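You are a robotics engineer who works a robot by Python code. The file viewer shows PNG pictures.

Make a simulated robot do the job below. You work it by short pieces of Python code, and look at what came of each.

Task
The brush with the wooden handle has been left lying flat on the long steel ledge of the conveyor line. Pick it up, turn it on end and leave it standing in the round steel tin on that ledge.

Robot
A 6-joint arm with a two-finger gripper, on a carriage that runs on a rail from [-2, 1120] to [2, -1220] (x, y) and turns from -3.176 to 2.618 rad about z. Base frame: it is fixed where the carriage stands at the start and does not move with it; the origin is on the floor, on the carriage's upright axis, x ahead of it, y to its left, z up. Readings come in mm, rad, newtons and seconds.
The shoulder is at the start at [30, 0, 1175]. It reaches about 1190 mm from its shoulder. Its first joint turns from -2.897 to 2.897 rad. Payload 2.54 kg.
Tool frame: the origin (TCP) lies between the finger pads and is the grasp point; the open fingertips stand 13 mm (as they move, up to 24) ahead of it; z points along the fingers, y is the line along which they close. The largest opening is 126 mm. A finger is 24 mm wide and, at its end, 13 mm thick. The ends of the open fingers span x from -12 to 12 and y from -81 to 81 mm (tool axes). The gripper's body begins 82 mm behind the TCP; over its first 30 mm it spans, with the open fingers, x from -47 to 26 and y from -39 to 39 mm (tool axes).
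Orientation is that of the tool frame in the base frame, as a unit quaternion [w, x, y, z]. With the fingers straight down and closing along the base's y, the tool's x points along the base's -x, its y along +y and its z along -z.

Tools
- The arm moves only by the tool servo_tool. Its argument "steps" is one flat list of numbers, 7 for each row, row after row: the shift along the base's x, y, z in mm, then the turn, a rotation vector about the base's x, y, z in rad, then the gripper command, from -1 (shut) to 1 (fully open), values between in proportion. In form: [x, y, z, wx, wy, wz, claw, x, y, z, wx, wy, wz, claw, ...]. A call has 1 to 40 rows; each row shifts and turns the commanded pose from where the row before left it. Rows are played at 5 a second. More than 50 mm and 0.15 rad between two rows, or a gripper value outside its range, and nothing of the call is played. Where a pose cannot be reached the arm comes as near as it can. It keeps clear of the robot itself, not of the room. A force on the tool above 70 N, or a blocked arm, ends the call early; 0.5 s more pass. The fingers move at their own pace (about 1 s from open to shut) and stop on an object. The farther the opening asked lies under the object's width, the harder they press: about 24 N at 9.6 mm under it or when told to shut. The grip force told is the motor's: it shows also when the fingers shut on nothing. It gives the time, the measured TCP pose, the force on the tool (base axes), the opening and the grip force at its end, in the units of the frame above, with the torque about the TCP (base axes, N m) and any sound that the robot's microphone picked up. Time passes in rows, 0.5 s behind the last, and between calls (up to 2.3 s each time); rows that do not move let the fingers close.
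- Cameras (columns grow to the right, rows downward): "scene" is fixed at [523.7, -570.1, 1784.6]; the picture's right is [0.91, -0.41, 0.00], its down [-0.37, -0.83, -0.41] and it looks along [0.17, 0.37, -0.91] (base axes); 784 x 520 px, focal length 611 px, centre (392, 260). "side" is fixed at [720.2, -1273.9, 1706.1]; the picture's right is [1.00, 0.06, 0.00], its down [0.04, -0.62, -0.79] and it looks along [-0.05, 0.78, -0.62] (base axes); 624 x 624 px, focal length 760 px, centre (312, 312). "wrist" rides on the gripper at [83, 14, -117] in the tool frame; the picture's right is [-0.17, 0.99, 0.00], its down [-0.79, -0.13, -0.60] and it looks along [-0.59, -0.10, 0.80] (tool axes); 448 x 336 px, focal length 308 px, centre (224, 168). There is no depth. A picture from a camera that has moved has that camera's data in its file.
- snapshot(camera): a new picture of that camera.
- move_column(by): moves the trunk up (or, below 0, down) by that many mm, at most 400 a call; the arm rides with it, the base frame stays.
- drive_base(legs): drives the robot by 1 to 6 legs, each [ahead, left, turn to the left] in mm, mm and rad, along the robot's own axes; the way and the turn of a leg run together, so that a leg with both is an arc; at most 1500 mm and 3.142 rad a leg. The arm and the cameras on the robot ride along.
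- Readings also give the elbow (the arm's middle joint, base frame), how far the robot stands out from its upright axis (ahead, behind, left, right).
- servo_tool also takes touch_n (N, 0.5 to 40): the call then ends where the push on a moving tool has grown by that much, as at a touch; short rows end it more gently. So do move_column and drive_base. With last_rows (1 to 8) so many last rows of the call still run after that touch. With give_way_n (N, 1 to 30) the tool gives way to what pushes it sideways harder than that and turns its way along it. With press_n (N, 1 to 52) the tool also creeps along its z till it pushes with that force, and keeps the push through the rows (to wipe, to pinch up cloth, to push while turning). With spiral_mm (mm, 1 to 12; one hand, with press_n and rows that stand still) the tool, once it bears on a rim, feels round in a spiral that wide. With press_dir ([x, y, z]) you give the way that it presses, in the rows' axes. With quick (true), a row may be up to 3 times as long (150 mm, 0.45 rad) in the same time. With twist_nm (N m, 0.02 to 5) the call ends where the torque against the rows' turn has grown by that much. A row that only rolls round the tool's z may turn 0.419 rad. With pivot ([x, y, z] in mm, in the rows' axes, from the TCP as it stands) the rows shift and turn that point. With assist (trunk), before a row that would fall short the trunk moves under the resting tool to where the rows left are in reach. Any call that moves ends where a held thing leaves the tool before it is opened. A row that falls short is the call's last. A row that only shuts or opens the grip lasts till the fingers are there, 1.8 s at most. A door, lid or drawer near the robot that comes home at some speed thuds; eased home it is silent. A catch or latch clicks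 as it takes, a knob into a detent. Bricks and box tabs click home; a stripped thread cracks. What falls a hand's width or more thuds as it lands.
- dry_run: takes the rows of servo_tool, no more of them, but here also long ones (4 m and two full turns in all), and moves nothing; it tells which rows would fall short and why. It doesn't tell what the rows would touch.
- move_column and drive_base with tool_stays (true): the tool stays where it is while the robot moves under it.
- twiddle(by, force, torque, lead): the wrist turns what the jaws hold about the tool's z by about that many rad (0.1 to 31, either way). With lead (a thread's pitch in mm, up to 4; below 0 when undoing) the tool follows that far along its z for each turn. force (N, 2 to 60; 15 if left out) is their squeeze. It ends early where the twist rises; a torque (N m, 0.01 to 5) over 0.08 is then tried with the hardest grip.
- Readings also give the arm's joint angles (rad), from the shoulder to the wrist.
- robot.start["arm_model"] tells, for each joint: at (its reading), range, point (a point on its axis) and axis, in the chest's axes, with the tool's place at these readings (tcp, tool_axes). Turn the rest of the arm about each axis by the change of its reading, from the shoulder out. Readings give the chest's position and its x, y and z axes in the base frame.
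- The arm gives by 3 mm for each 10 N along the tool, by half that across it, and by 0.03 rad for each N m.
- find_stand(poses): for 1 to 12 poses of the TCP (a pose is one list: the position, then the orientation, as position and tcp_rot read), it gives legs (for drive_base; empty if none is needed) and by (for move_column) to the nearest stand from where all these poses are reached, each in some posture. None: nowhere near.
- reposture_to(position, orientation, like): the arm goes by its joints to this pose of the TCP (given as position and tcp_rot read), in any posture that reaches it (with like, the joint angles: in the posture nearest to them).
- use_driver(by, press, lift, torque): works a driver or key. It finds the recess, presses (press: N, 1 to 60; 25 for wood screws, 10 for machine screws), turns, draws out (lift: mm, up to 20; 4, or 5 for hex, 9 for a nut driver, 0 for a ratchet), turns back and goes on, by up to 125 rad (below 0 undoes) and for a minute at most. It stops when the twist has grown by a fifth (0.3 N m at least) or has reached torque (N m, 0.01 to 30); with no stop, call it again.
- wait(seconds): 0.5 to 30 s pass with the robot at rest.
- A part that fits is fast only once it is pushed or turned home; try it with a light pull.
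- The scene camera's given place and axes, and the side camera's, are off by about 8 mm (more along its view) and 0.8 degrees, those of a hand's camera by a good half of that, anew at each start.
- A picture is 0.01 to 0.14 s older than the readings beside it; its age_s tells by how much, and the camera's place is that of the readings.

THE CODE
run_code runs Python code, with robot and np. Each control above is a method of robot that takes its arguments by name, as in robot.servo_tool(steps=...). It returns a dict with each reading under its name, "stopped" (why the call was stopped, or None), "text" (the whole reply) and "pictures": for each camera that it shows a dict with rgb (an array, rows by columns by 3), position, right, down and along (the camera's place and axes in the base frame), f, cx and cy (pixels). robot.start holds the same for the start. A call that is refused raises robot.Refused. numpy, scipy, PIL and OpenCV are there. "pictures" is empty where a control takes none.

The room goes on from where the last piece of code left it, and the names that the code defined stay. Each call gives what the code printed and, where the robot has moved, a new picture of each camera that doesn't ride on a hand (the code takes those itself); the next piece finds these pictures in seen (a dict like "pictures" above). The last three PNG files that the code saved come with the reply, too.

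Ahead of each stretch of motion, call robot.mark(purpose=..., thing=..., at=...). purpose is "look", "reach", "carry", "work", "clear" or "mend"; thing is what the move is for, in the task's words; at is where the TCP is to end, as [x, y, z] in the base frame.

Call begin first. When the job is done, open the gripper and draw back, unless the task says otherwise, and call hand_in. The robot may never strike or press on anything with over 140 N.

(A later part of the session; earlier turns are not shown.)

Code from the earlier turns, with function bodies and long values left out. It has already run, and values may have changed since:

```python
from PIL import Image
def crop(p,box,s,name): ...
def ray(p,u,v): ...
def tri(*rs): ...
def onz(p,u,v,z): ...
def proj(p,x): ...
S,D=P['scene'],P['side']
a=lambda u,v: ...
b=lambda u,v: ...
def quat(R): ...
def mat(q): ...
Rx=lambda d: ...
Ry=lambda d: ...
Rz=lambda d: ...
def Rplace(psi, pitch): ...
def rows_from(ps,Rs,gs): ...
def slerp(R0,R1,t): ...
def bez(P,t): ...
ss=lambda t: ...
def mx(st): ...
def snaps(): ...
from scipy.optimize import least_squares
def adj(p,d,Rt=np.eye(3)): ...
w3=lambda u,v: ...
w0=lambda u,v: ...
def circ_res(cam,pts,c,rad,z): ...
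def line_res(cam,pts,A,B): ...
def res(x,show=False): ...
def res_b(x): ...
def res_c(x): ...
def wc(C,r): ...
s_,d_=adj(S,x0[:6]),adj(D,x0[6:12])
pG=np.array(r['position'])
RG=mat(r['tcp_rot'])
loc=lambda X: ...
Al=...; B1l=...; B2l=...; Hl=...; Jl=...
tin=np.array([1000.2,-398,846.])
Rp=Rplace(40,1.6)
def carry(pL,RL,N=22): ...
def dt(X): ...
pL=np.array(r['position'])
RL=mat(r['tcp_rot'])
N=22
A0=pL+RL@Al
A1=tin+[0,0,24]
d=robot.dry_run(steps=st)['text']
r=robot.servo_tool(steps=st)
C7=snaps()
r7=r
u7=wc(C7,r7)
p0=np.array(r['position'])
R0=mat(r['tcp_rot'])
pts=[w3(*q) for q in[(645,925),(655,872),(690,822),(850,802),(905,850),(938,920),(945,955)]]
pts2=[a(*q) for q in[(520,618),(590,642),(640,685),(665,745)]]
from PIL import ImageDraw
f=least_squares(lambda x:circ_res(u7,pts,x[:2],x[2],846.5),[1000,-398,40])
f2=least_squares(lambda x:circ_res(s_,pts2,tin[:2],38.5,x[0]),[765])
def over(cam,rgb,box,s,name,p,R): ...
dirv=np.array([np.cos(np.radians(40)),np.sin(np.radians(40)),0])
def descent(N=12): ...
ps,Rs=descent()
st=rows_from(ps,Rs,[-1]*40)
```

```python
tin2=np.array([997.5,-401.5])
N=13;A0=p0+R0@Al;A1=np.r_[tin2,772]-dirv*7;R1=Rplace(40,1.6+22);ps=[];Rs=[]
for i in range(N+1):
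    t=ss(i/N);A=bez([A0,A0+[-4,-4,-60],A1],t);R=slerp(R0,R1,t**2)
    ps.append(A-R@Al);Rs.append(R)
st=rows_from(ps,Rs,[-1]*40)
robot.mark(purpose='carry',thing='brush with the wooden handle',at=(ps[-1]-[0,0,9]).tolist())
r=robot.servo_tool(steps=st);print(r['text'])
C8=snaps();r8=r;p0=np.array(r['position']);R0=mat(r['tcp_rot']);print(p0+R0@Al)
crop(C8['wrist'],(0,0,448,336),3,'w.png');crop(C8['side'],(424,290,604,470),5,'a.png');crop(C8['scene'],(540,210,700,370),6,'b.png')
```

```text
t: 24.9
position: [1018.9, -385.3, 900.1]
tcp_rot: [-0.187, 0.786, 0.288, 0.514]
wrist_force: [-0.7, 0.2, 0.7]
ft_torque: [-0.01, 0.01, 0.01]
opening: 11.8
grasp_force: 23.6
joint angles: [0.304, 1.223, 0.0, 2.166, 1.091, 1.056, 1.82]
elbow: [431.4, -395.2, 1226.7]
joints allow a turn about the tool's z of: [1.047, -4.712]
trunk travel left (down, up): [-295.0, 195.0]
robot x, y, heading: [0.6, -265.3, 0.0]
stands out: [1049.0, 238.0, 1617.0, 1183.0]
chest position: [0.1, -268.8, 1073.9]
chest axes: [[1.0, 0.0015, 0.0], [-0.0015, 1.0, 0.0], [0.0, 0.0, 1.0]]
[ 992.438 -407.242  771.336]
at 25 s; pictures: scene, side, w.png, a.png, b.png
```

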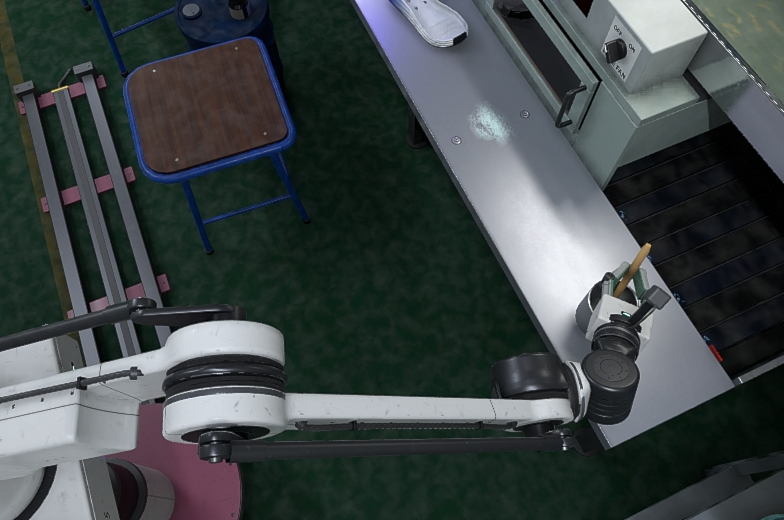

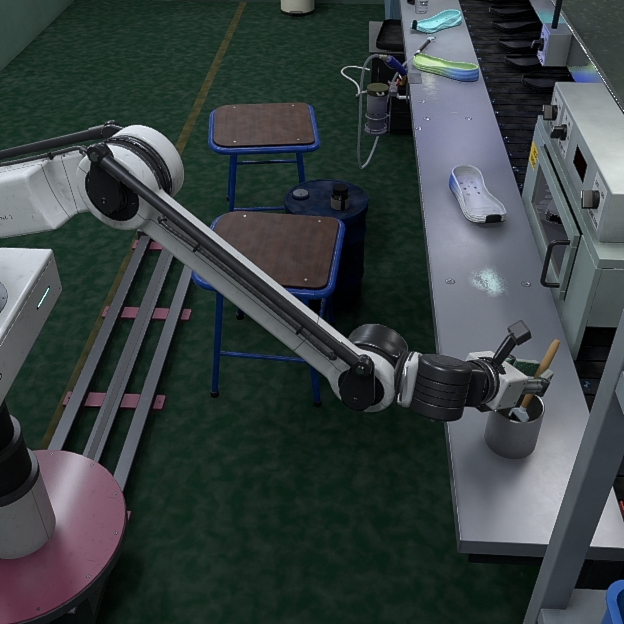

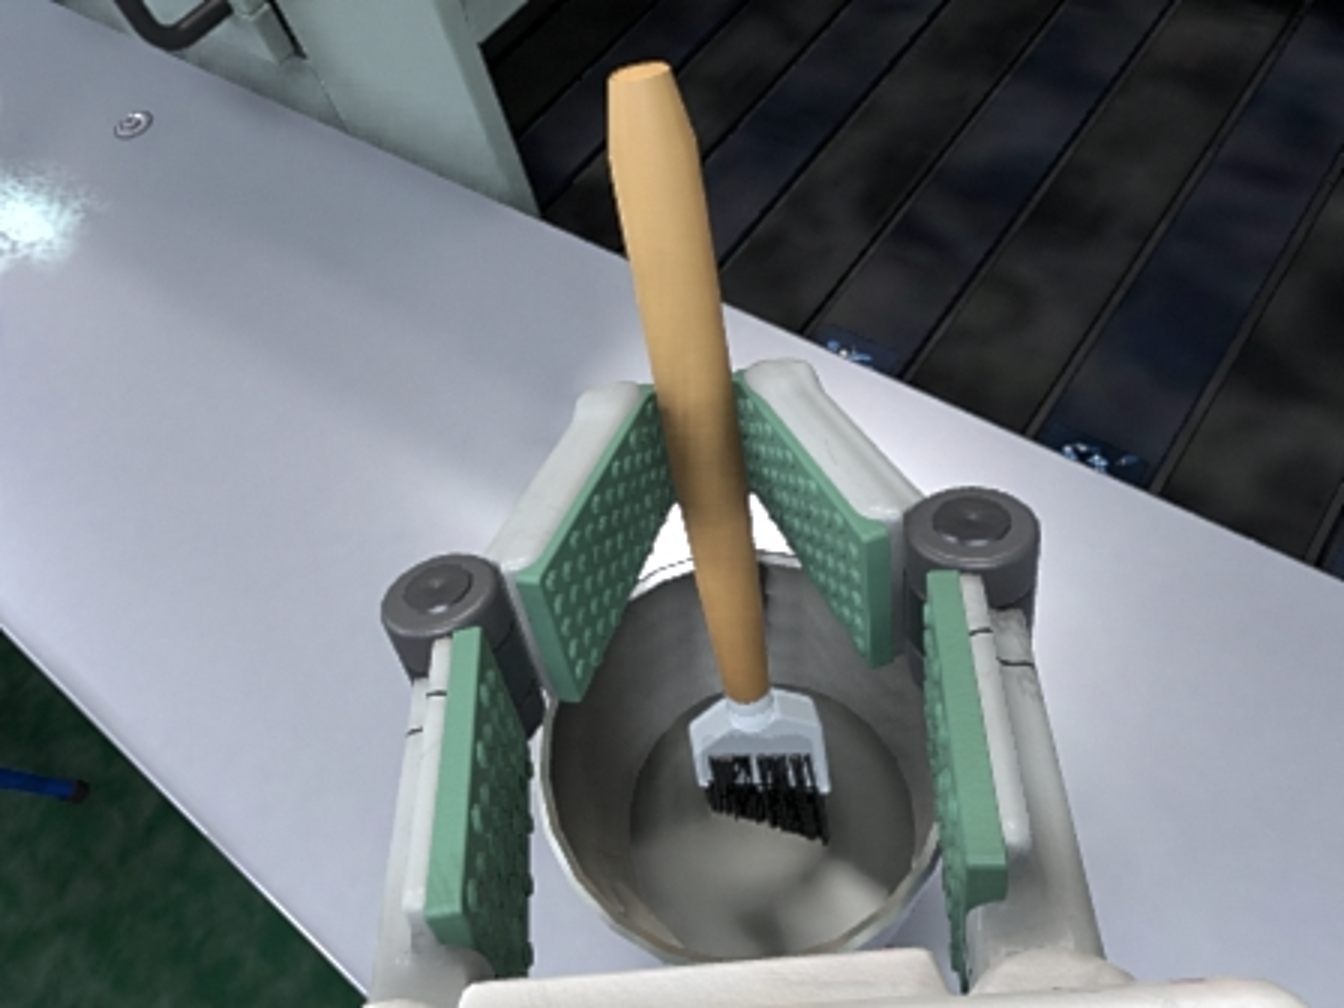

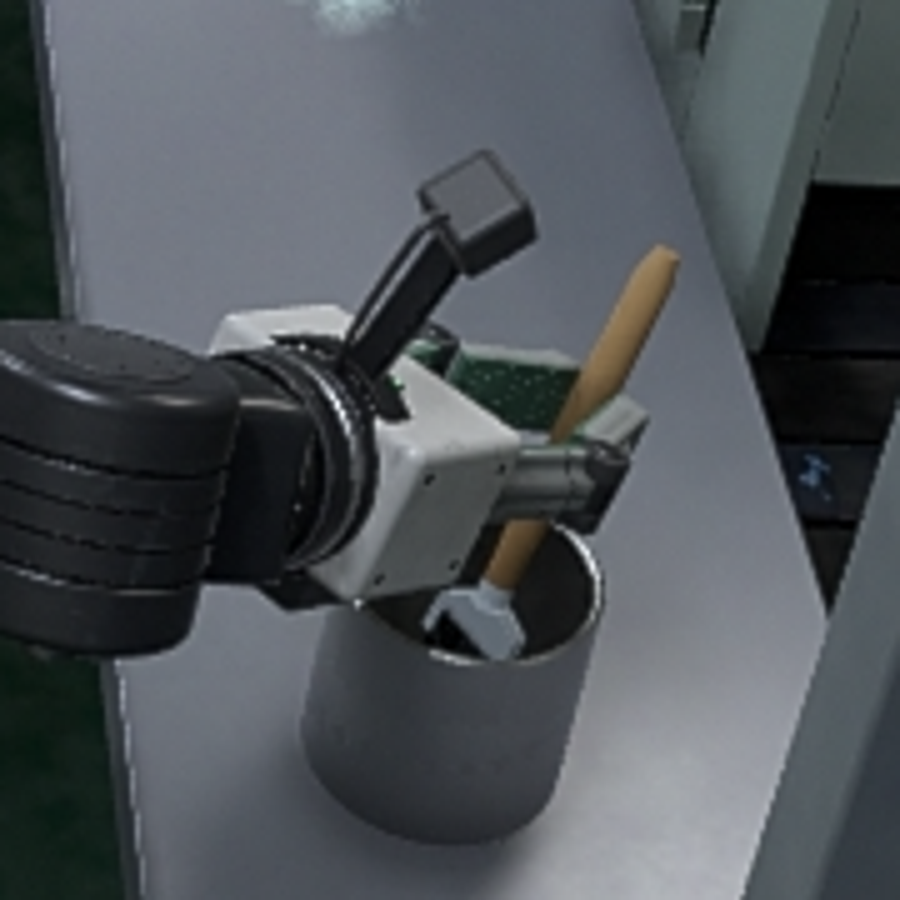

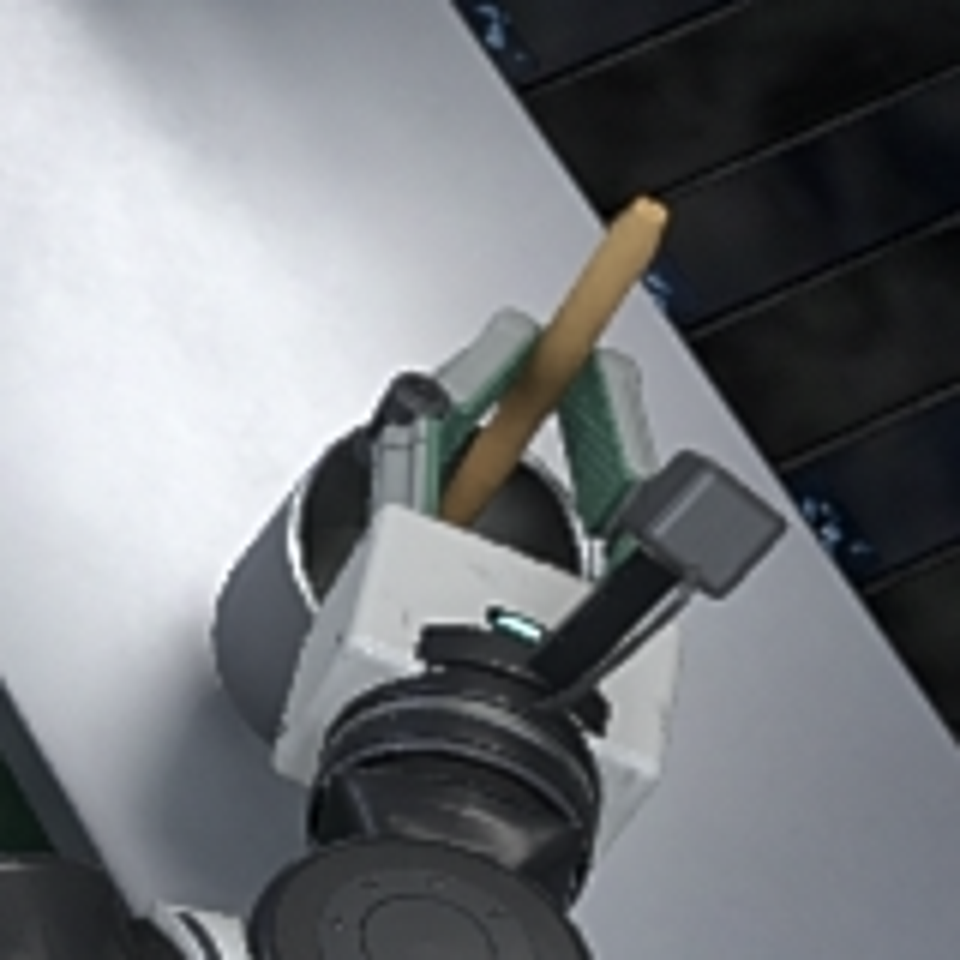

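```python
r=robot.servo_tool(steps=[0,0,-2,0,0,0,-1]*8,touch_n=2);print(r['text'])
C9=snaps();r9=r;p0=np.array(r['position']);R0=mat(r['tcp_rot']);print(p0+R0@Al)
crop(C9['wrist'],(0,0,448,336),3,'w.png');crop(C9['side'],(424,290,604,470),5,'a.png');crop(C9['scene'],(540,210,700,370),6,'b.png')
```

```text
t: 26.6
position: [1018.9, -385.3, 894.6]
tcp_rot: [-0.187, 0.786, 0.288, 0.514]
wrist_force: [-0.6, -0.8, 0.2]
ft_torque: [0.0, 0.01, 0.03]
opening: 11.8
grasp_force: 23.8
joint angles: [0.304, 1.234, 0.0, 2.173, 1.091, 1.056, 1.82]
elbow: [431.0, -393.9, 1222.9]
joints allow a turn about the tool's z of: [1.047, -4.712]
trunk travel left (down, up): [-295.0, 195.0]
robot x, y, heading: [0.6, -265.3, 0.0]
stands out: [1049.0, 238.0, 1617.0, 1183.0]
chest position: [0.1, -268.8, 1073.9]
chest axes: [[1.0, 0.0014, 0.0], [-0.0014, 1.0, 0.0], [0.0, 0.0, 1.0]]
stopped in row 6: the force on the tool changed by as much as was asked; the commanded pose now lies on the row's line, as far along as the tool got
[ 992.438 -407.242  765.836]
at 27 s; pictures: scene, side, w.png, a.png, b.png
```

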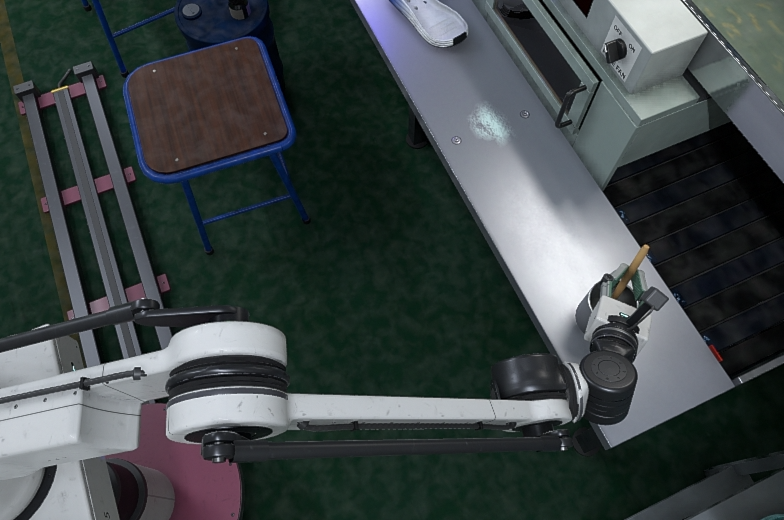

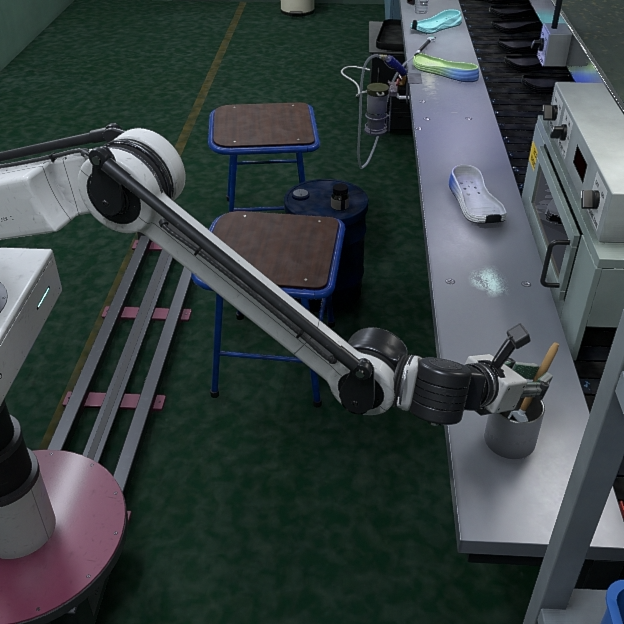

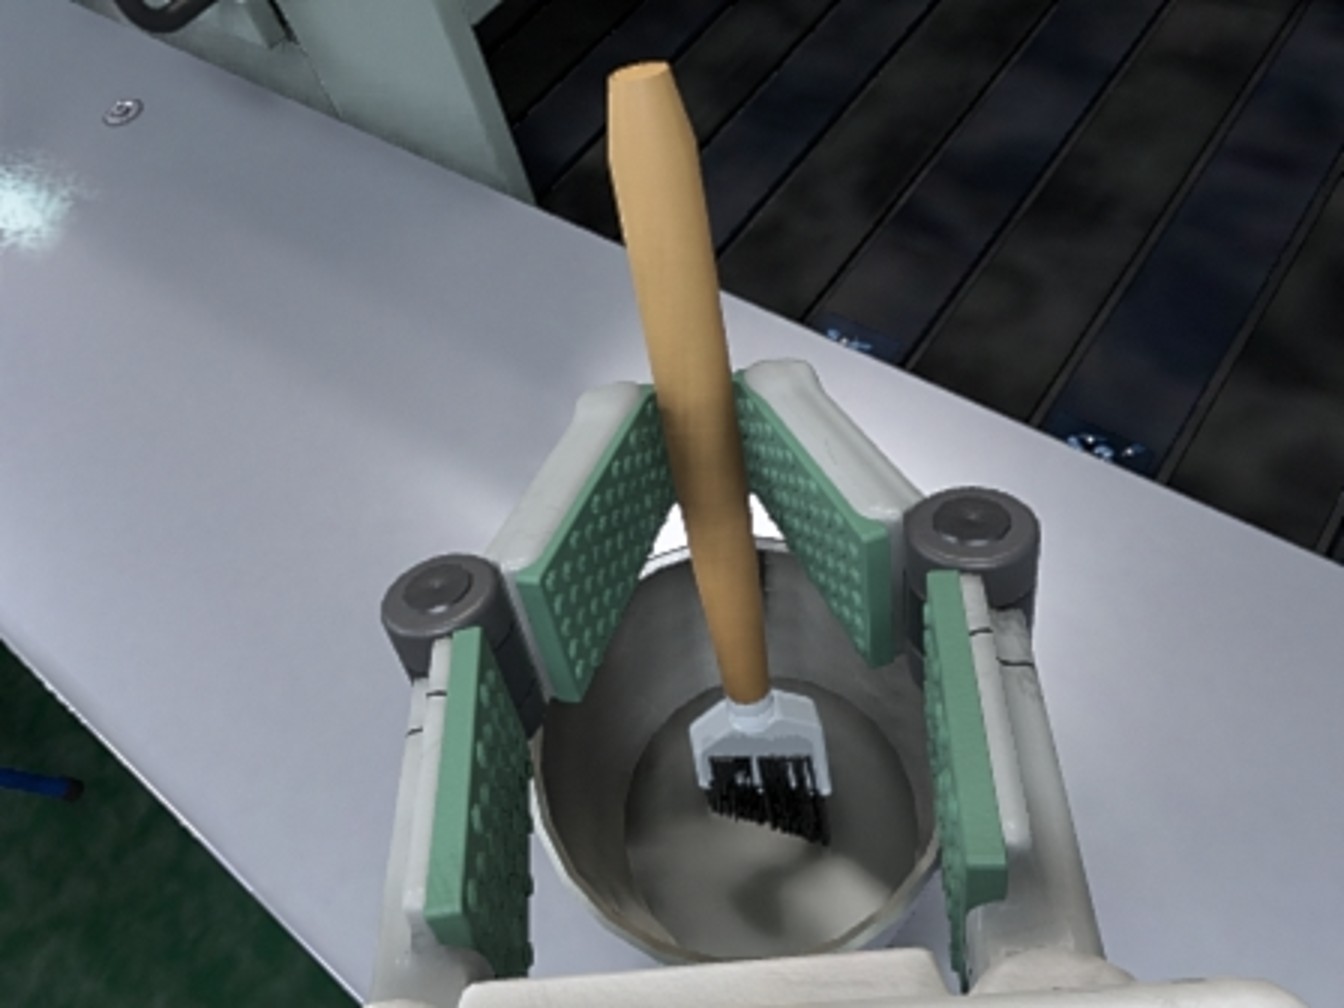

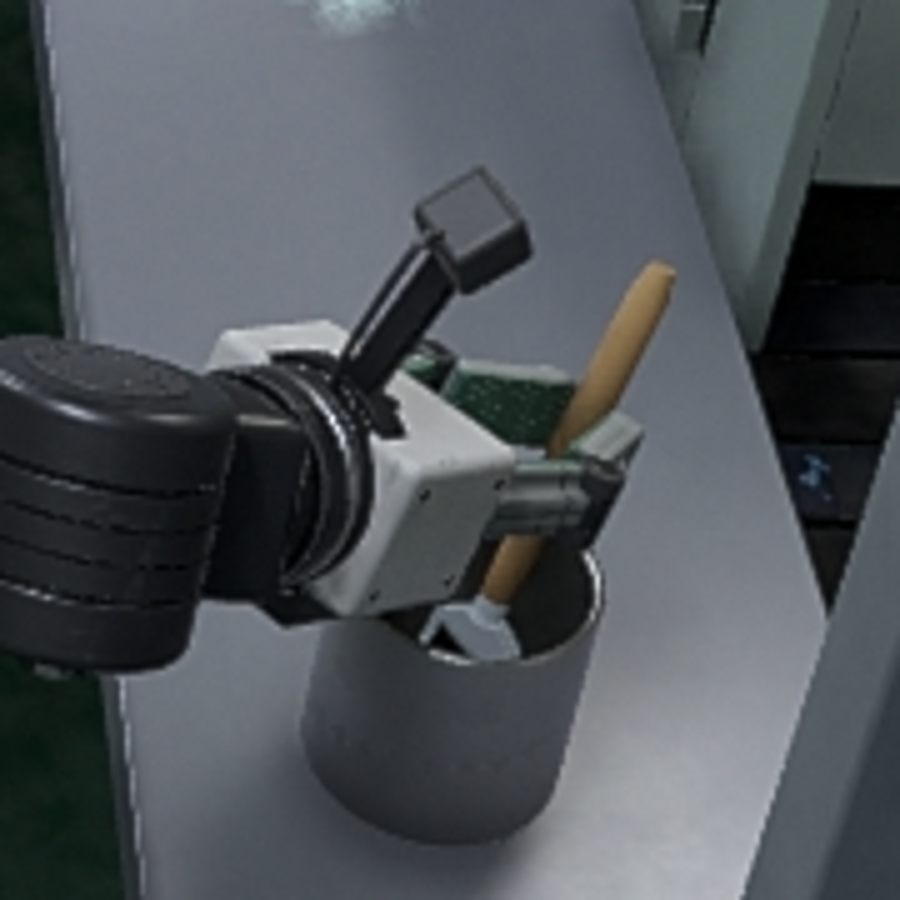

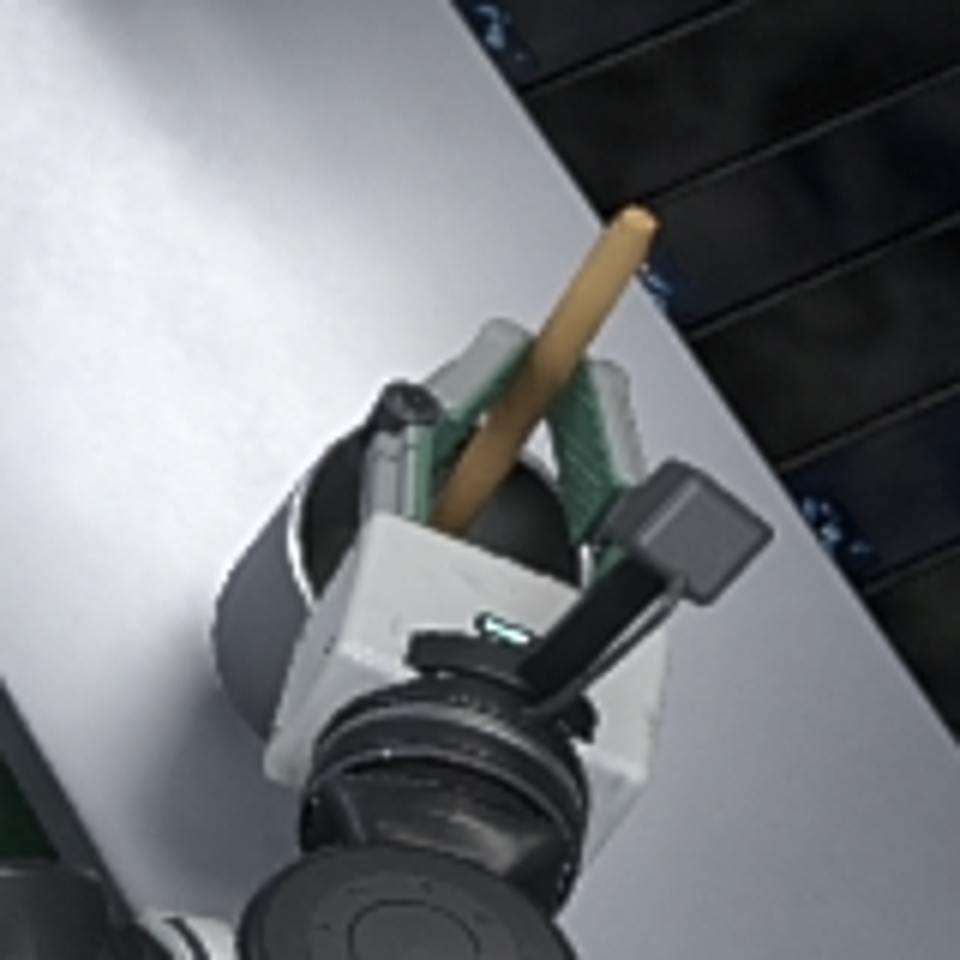

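```python
pend=p0-R0[:,2]*150+[0,0,35]
robot.mark(purpose='clear',thing='brush with the wooden handle',at=pend.tolist())
st=[]
for g in (-.8,-.7,-.55,-.3,0): st+=[0,0,0,0,0,0,g]
r=robot.servo_tool(steps=st);print(r['text'])
C10=snaps()
crop(C10['wrist'],(0,0,448,336),3,'w.png');crop(C10['side'],(424,290,604,470),5,'a.png');crop(C10['scene'],(540,210,700,370),6,'b.png')
```

```text
t: 28.3
position: [1018.8, -385.4, 894.7]
tcp_rot: [-0.187, 0.786, 0.288, 0.514]
wrist_force: [0.0, 0.3, -0.4]
mean force: [-0.07, -0.24, -0.09]
ft_torque: [0.01, -0.04, -0.04]
opening: 61.9
grasp_force: 0.1
joint angles: [0.304, 1.234, 0.0, 2.173, 1.091, 1.056, 1.82]
elbow: [431.0, -393.9, 1222.9]
joints allow a turn about the tool's z of: [1.047, -4.712]
trunk travel left (down, up): [-295.0, 195.0]
robot x, y, heading: [0.6, -265.3, 0.0]
stands out: [1066.0, 238.0, 1617.0, 1183.0]
chest position: [0.1, -268.8, 1073.9]
chest axes: [[1.0, 0.0015, 0.0], [-0.0015, 1.0, 0.0], [0.0, 0.0, 1.0]]
at 28 s; pictures: scene, side, w.png, a.png, b.png
```

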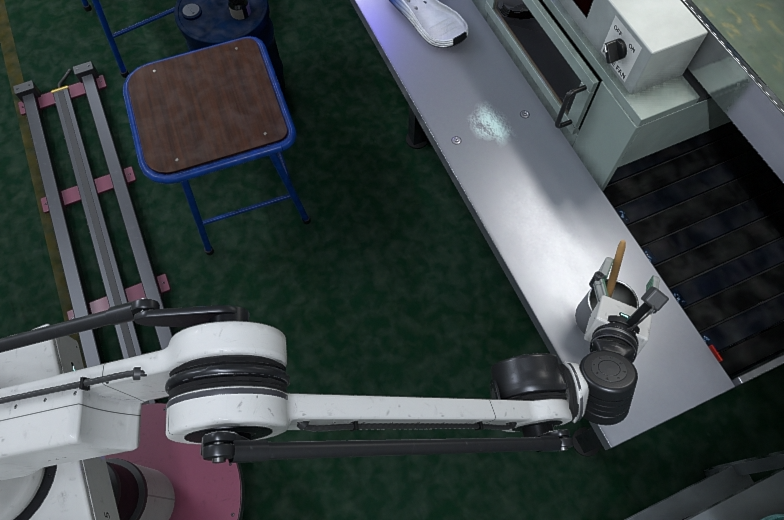

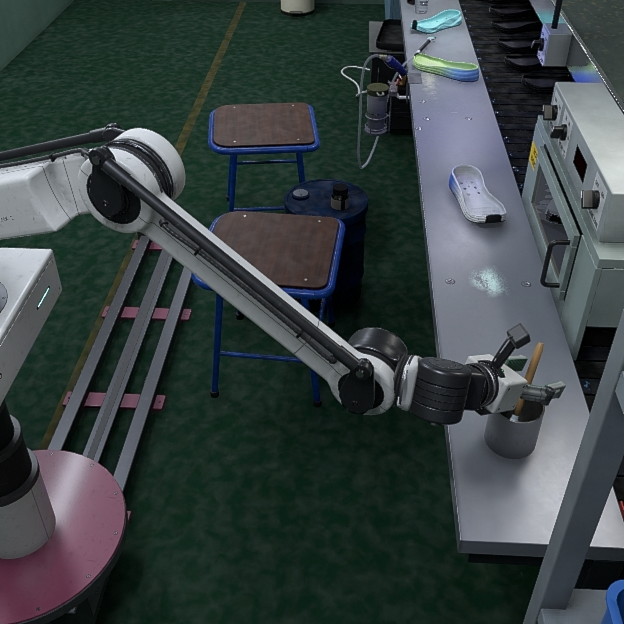

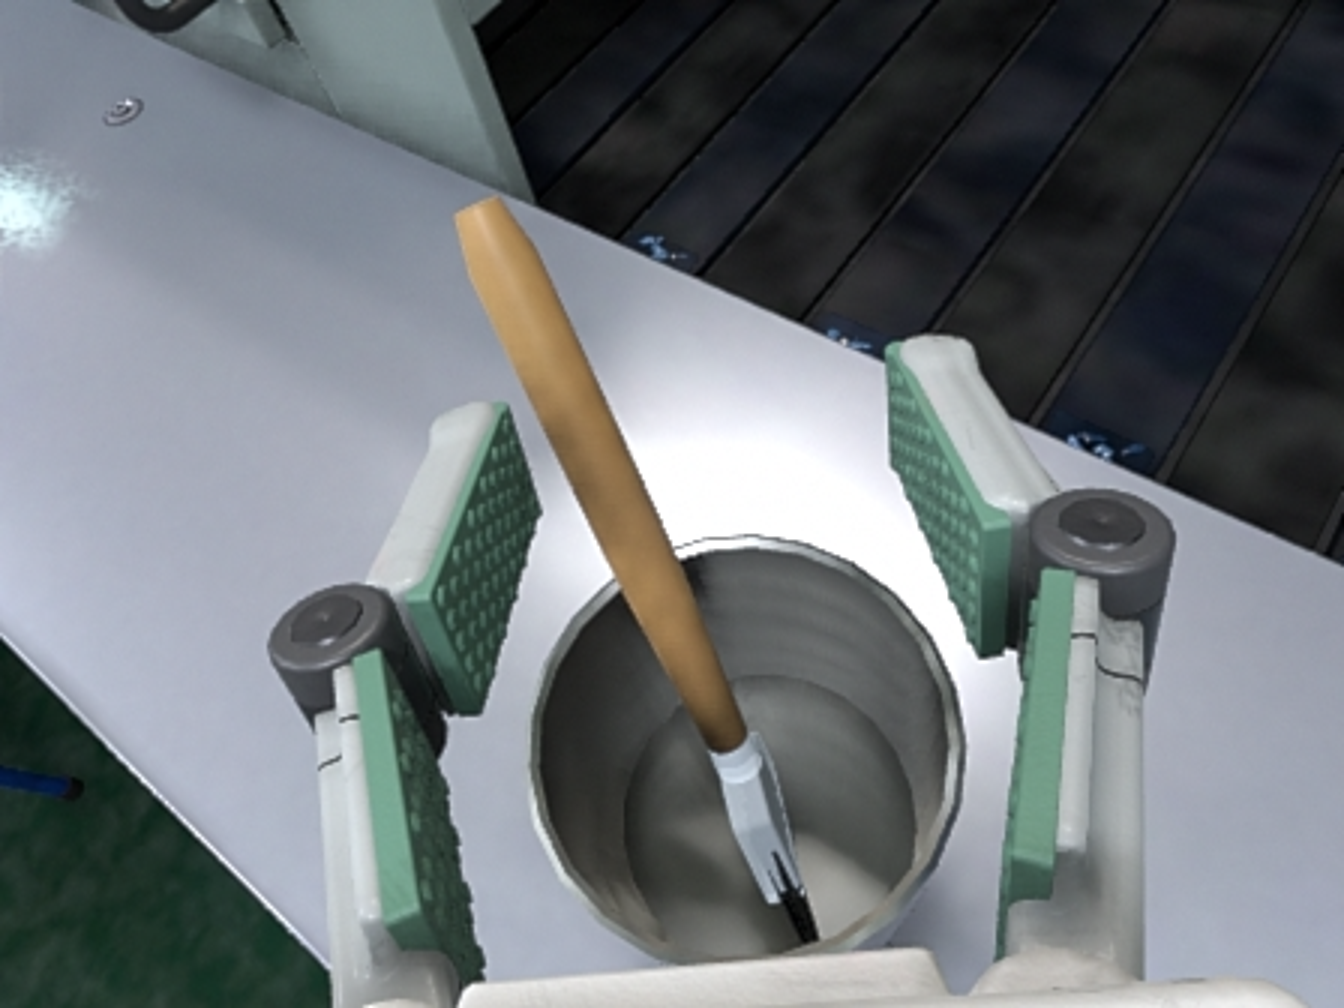

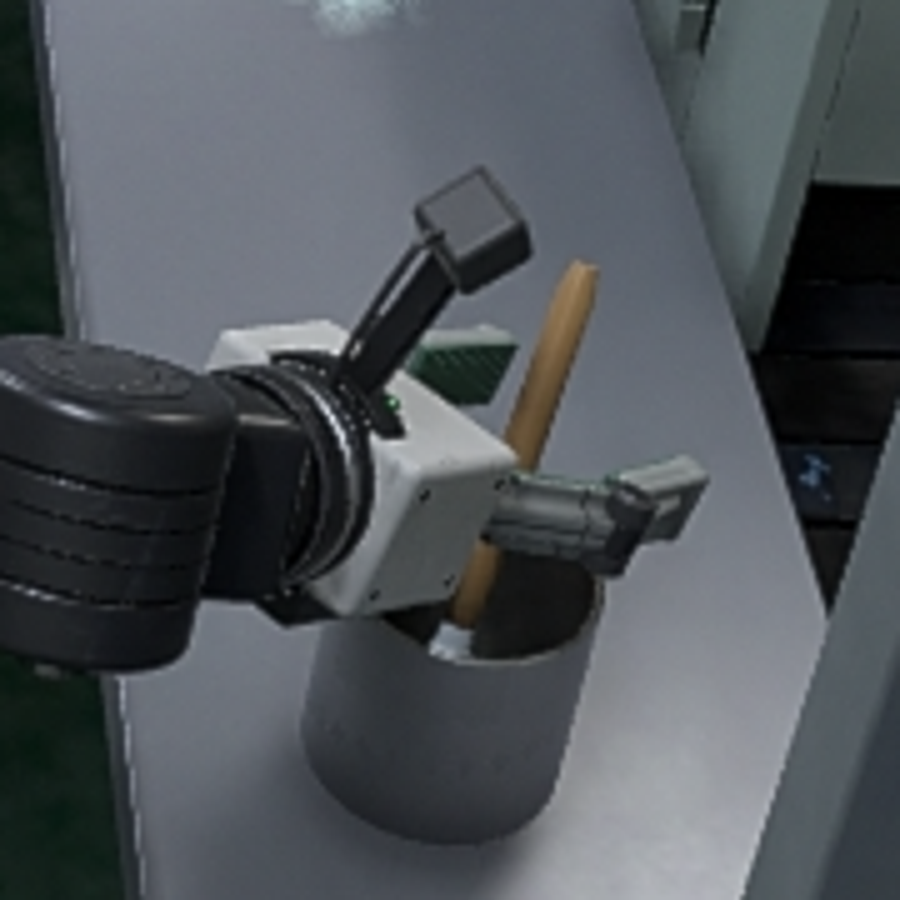

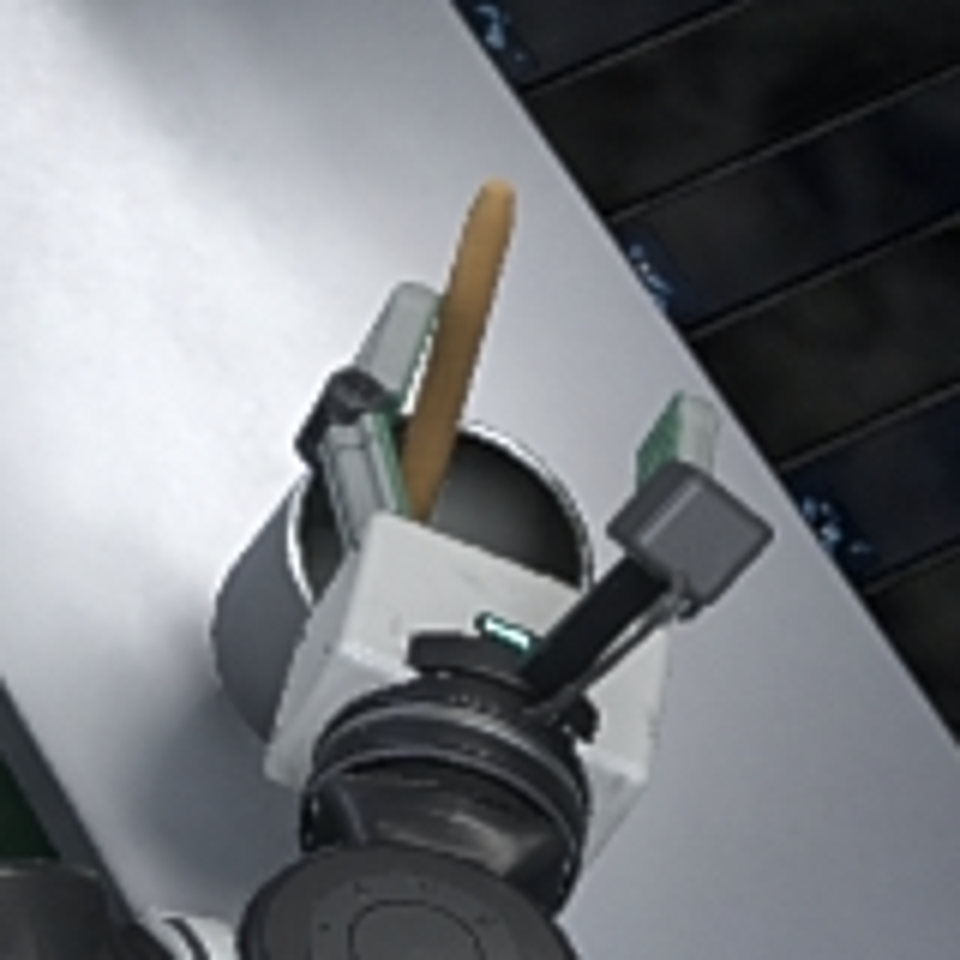

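```python
N=9;ts=[ss(i/N) for i in range(N+1)]
st=rows_from([p0+(pend-p0)*t for t in ts],[R0]*(N+1),[min(1,i/4) for i in range(N+1)])
d=robot.dry_run(steps=st)['text'];print(d);assert 'every row' in d
r=robot.servo_tool(steps=st);print(r['text'])
C11=snaps()
crop(C11['wrist'],(0,0,448,336),3,'w.png');crop(C11['side'],(424,290,604,470),5,'a.png');crop(C11['scene'],(540,210,700,370),6,'b.png')
print('handle end',tri(ray(s_,540+498/6,210+186/6),ray(d_,424+585/5,290+265/5)))
```

```text
every row is in reach
t: 30.6
position: [913.0, -474.2, 988.2]
tcp_rot: [-0.186, 0.786, 0.287, 0.515]
wrist_force: [1.0, 0.2, 0.3]
ft_torque: [0.01, 0.0, 0.0]
opening: 124.7
grasp_force: 0.1
joint angles: [0.45, 0.96, 0.0, 2.215, 1.121, 1.185, 1.747]
elbow: [358.9, -422.0, 1330.7]
joints allow a turn about the tool's z of: [1.222, -4.712]
trunk travel left (down, up): [-295.0, 195.0]
robot x, y, heading: [0.6, -265.3, 0.0]
stands out: [976.0, 237.0, 1617.0, 1183.0]
chest position: [0.1, -268.8, 1073.9]
chest axes: [[1.0, 0.0015, 0.0], [-0.0015, 1.0, 0.0], [0.0, 0.0, 1.0]]
handle end (array([1035.5, -327.7,  917.3]), [0.2, 0.2])
at 31 s; pictures: scene, side, w.png, a.png, b.png
```

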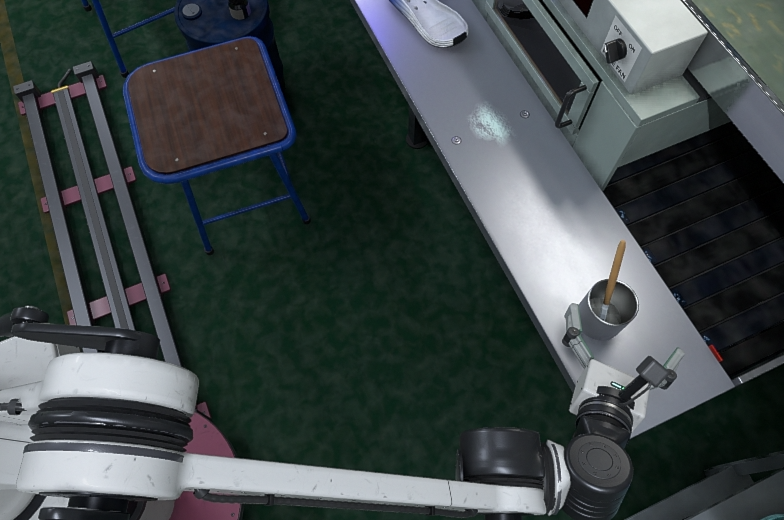

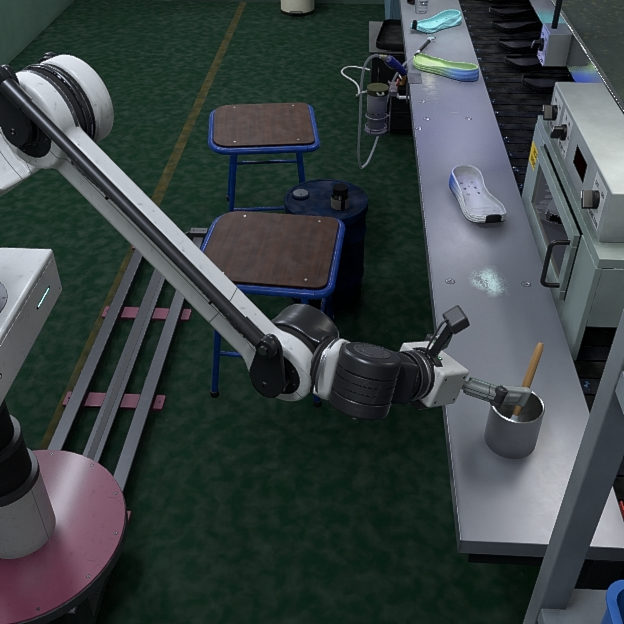

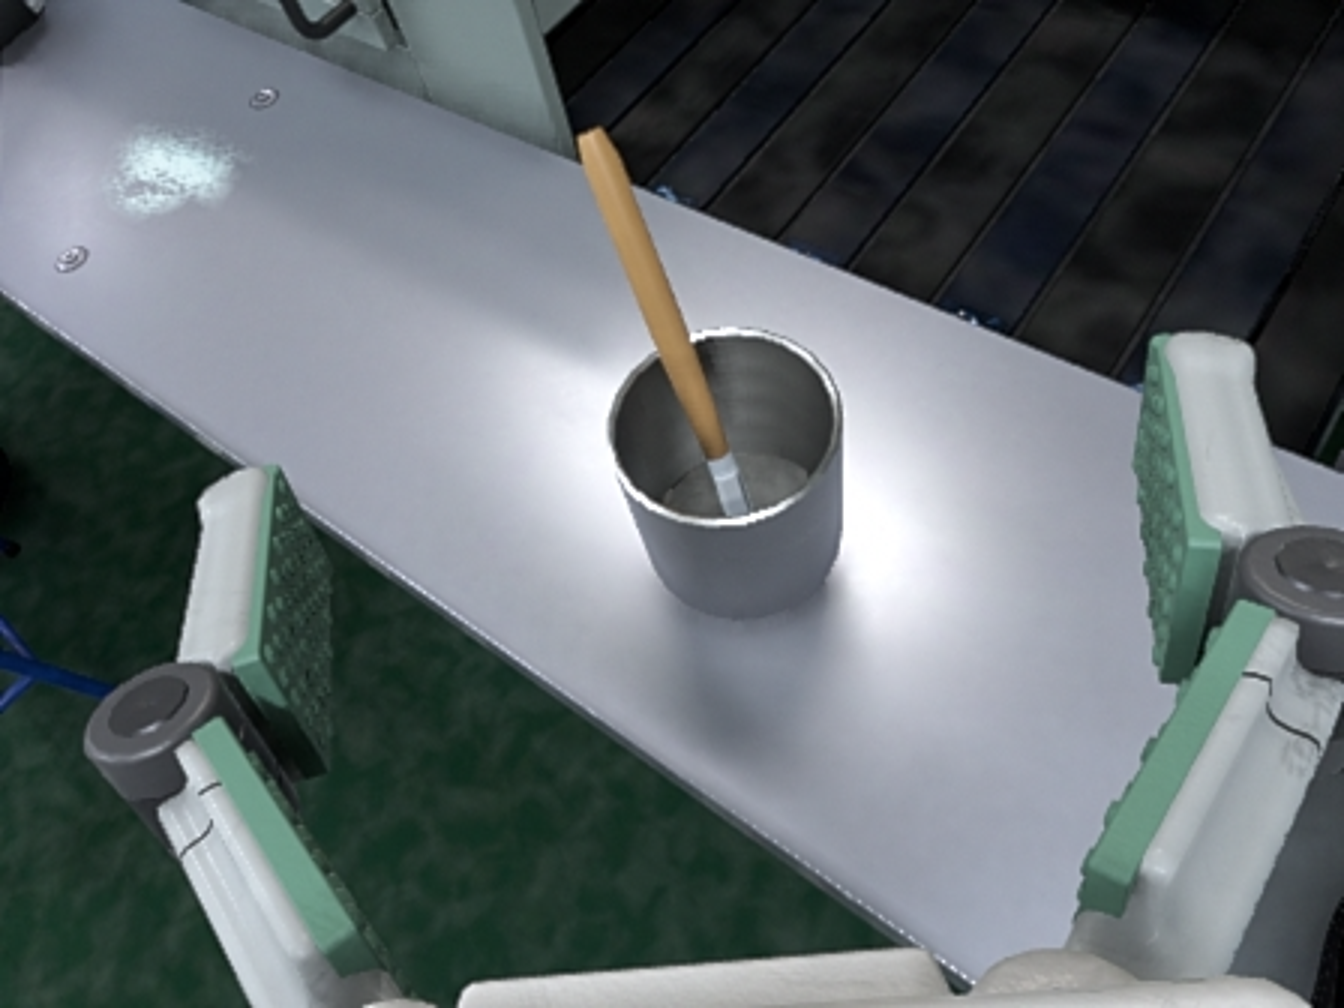

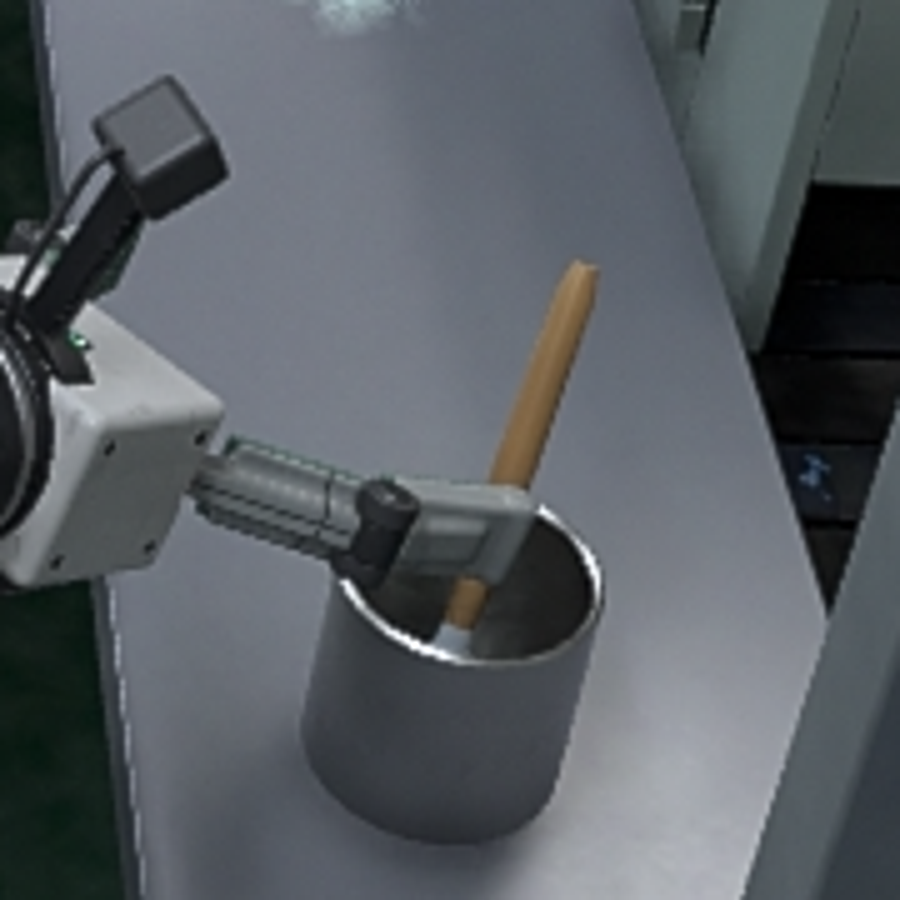

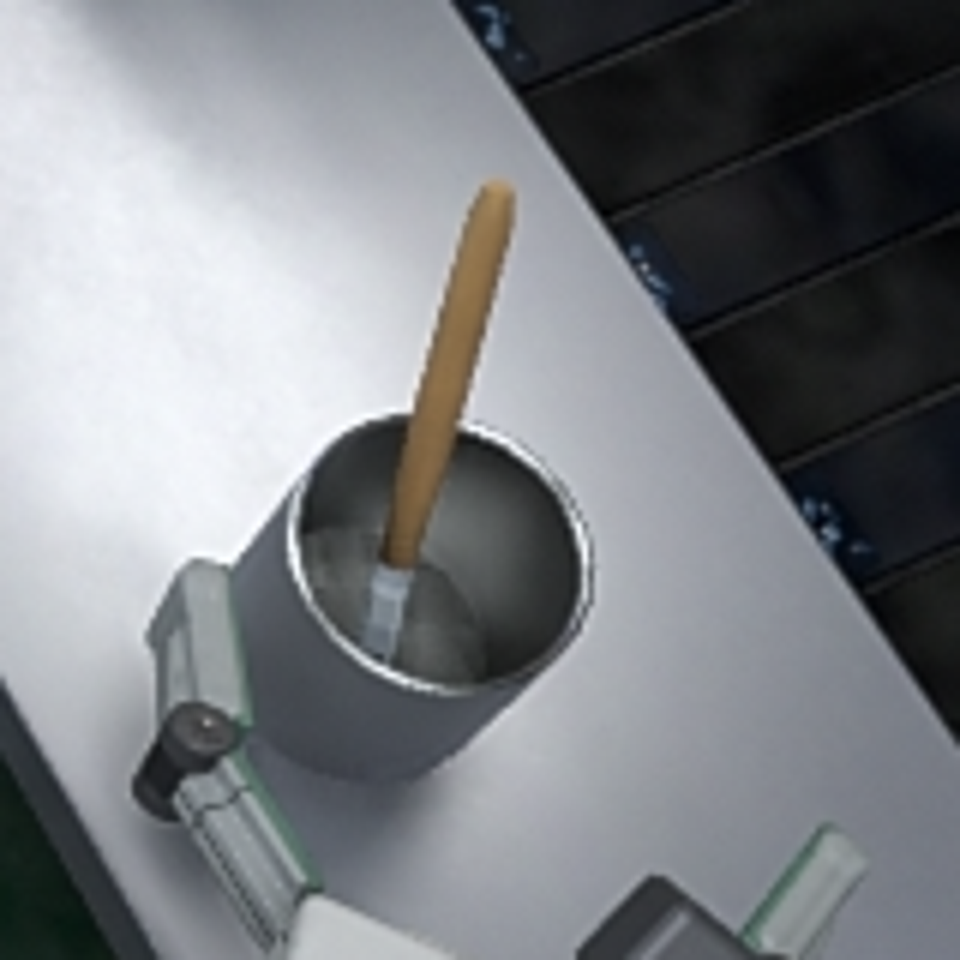

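Request:
hand_in()

```text
Handed in.
```

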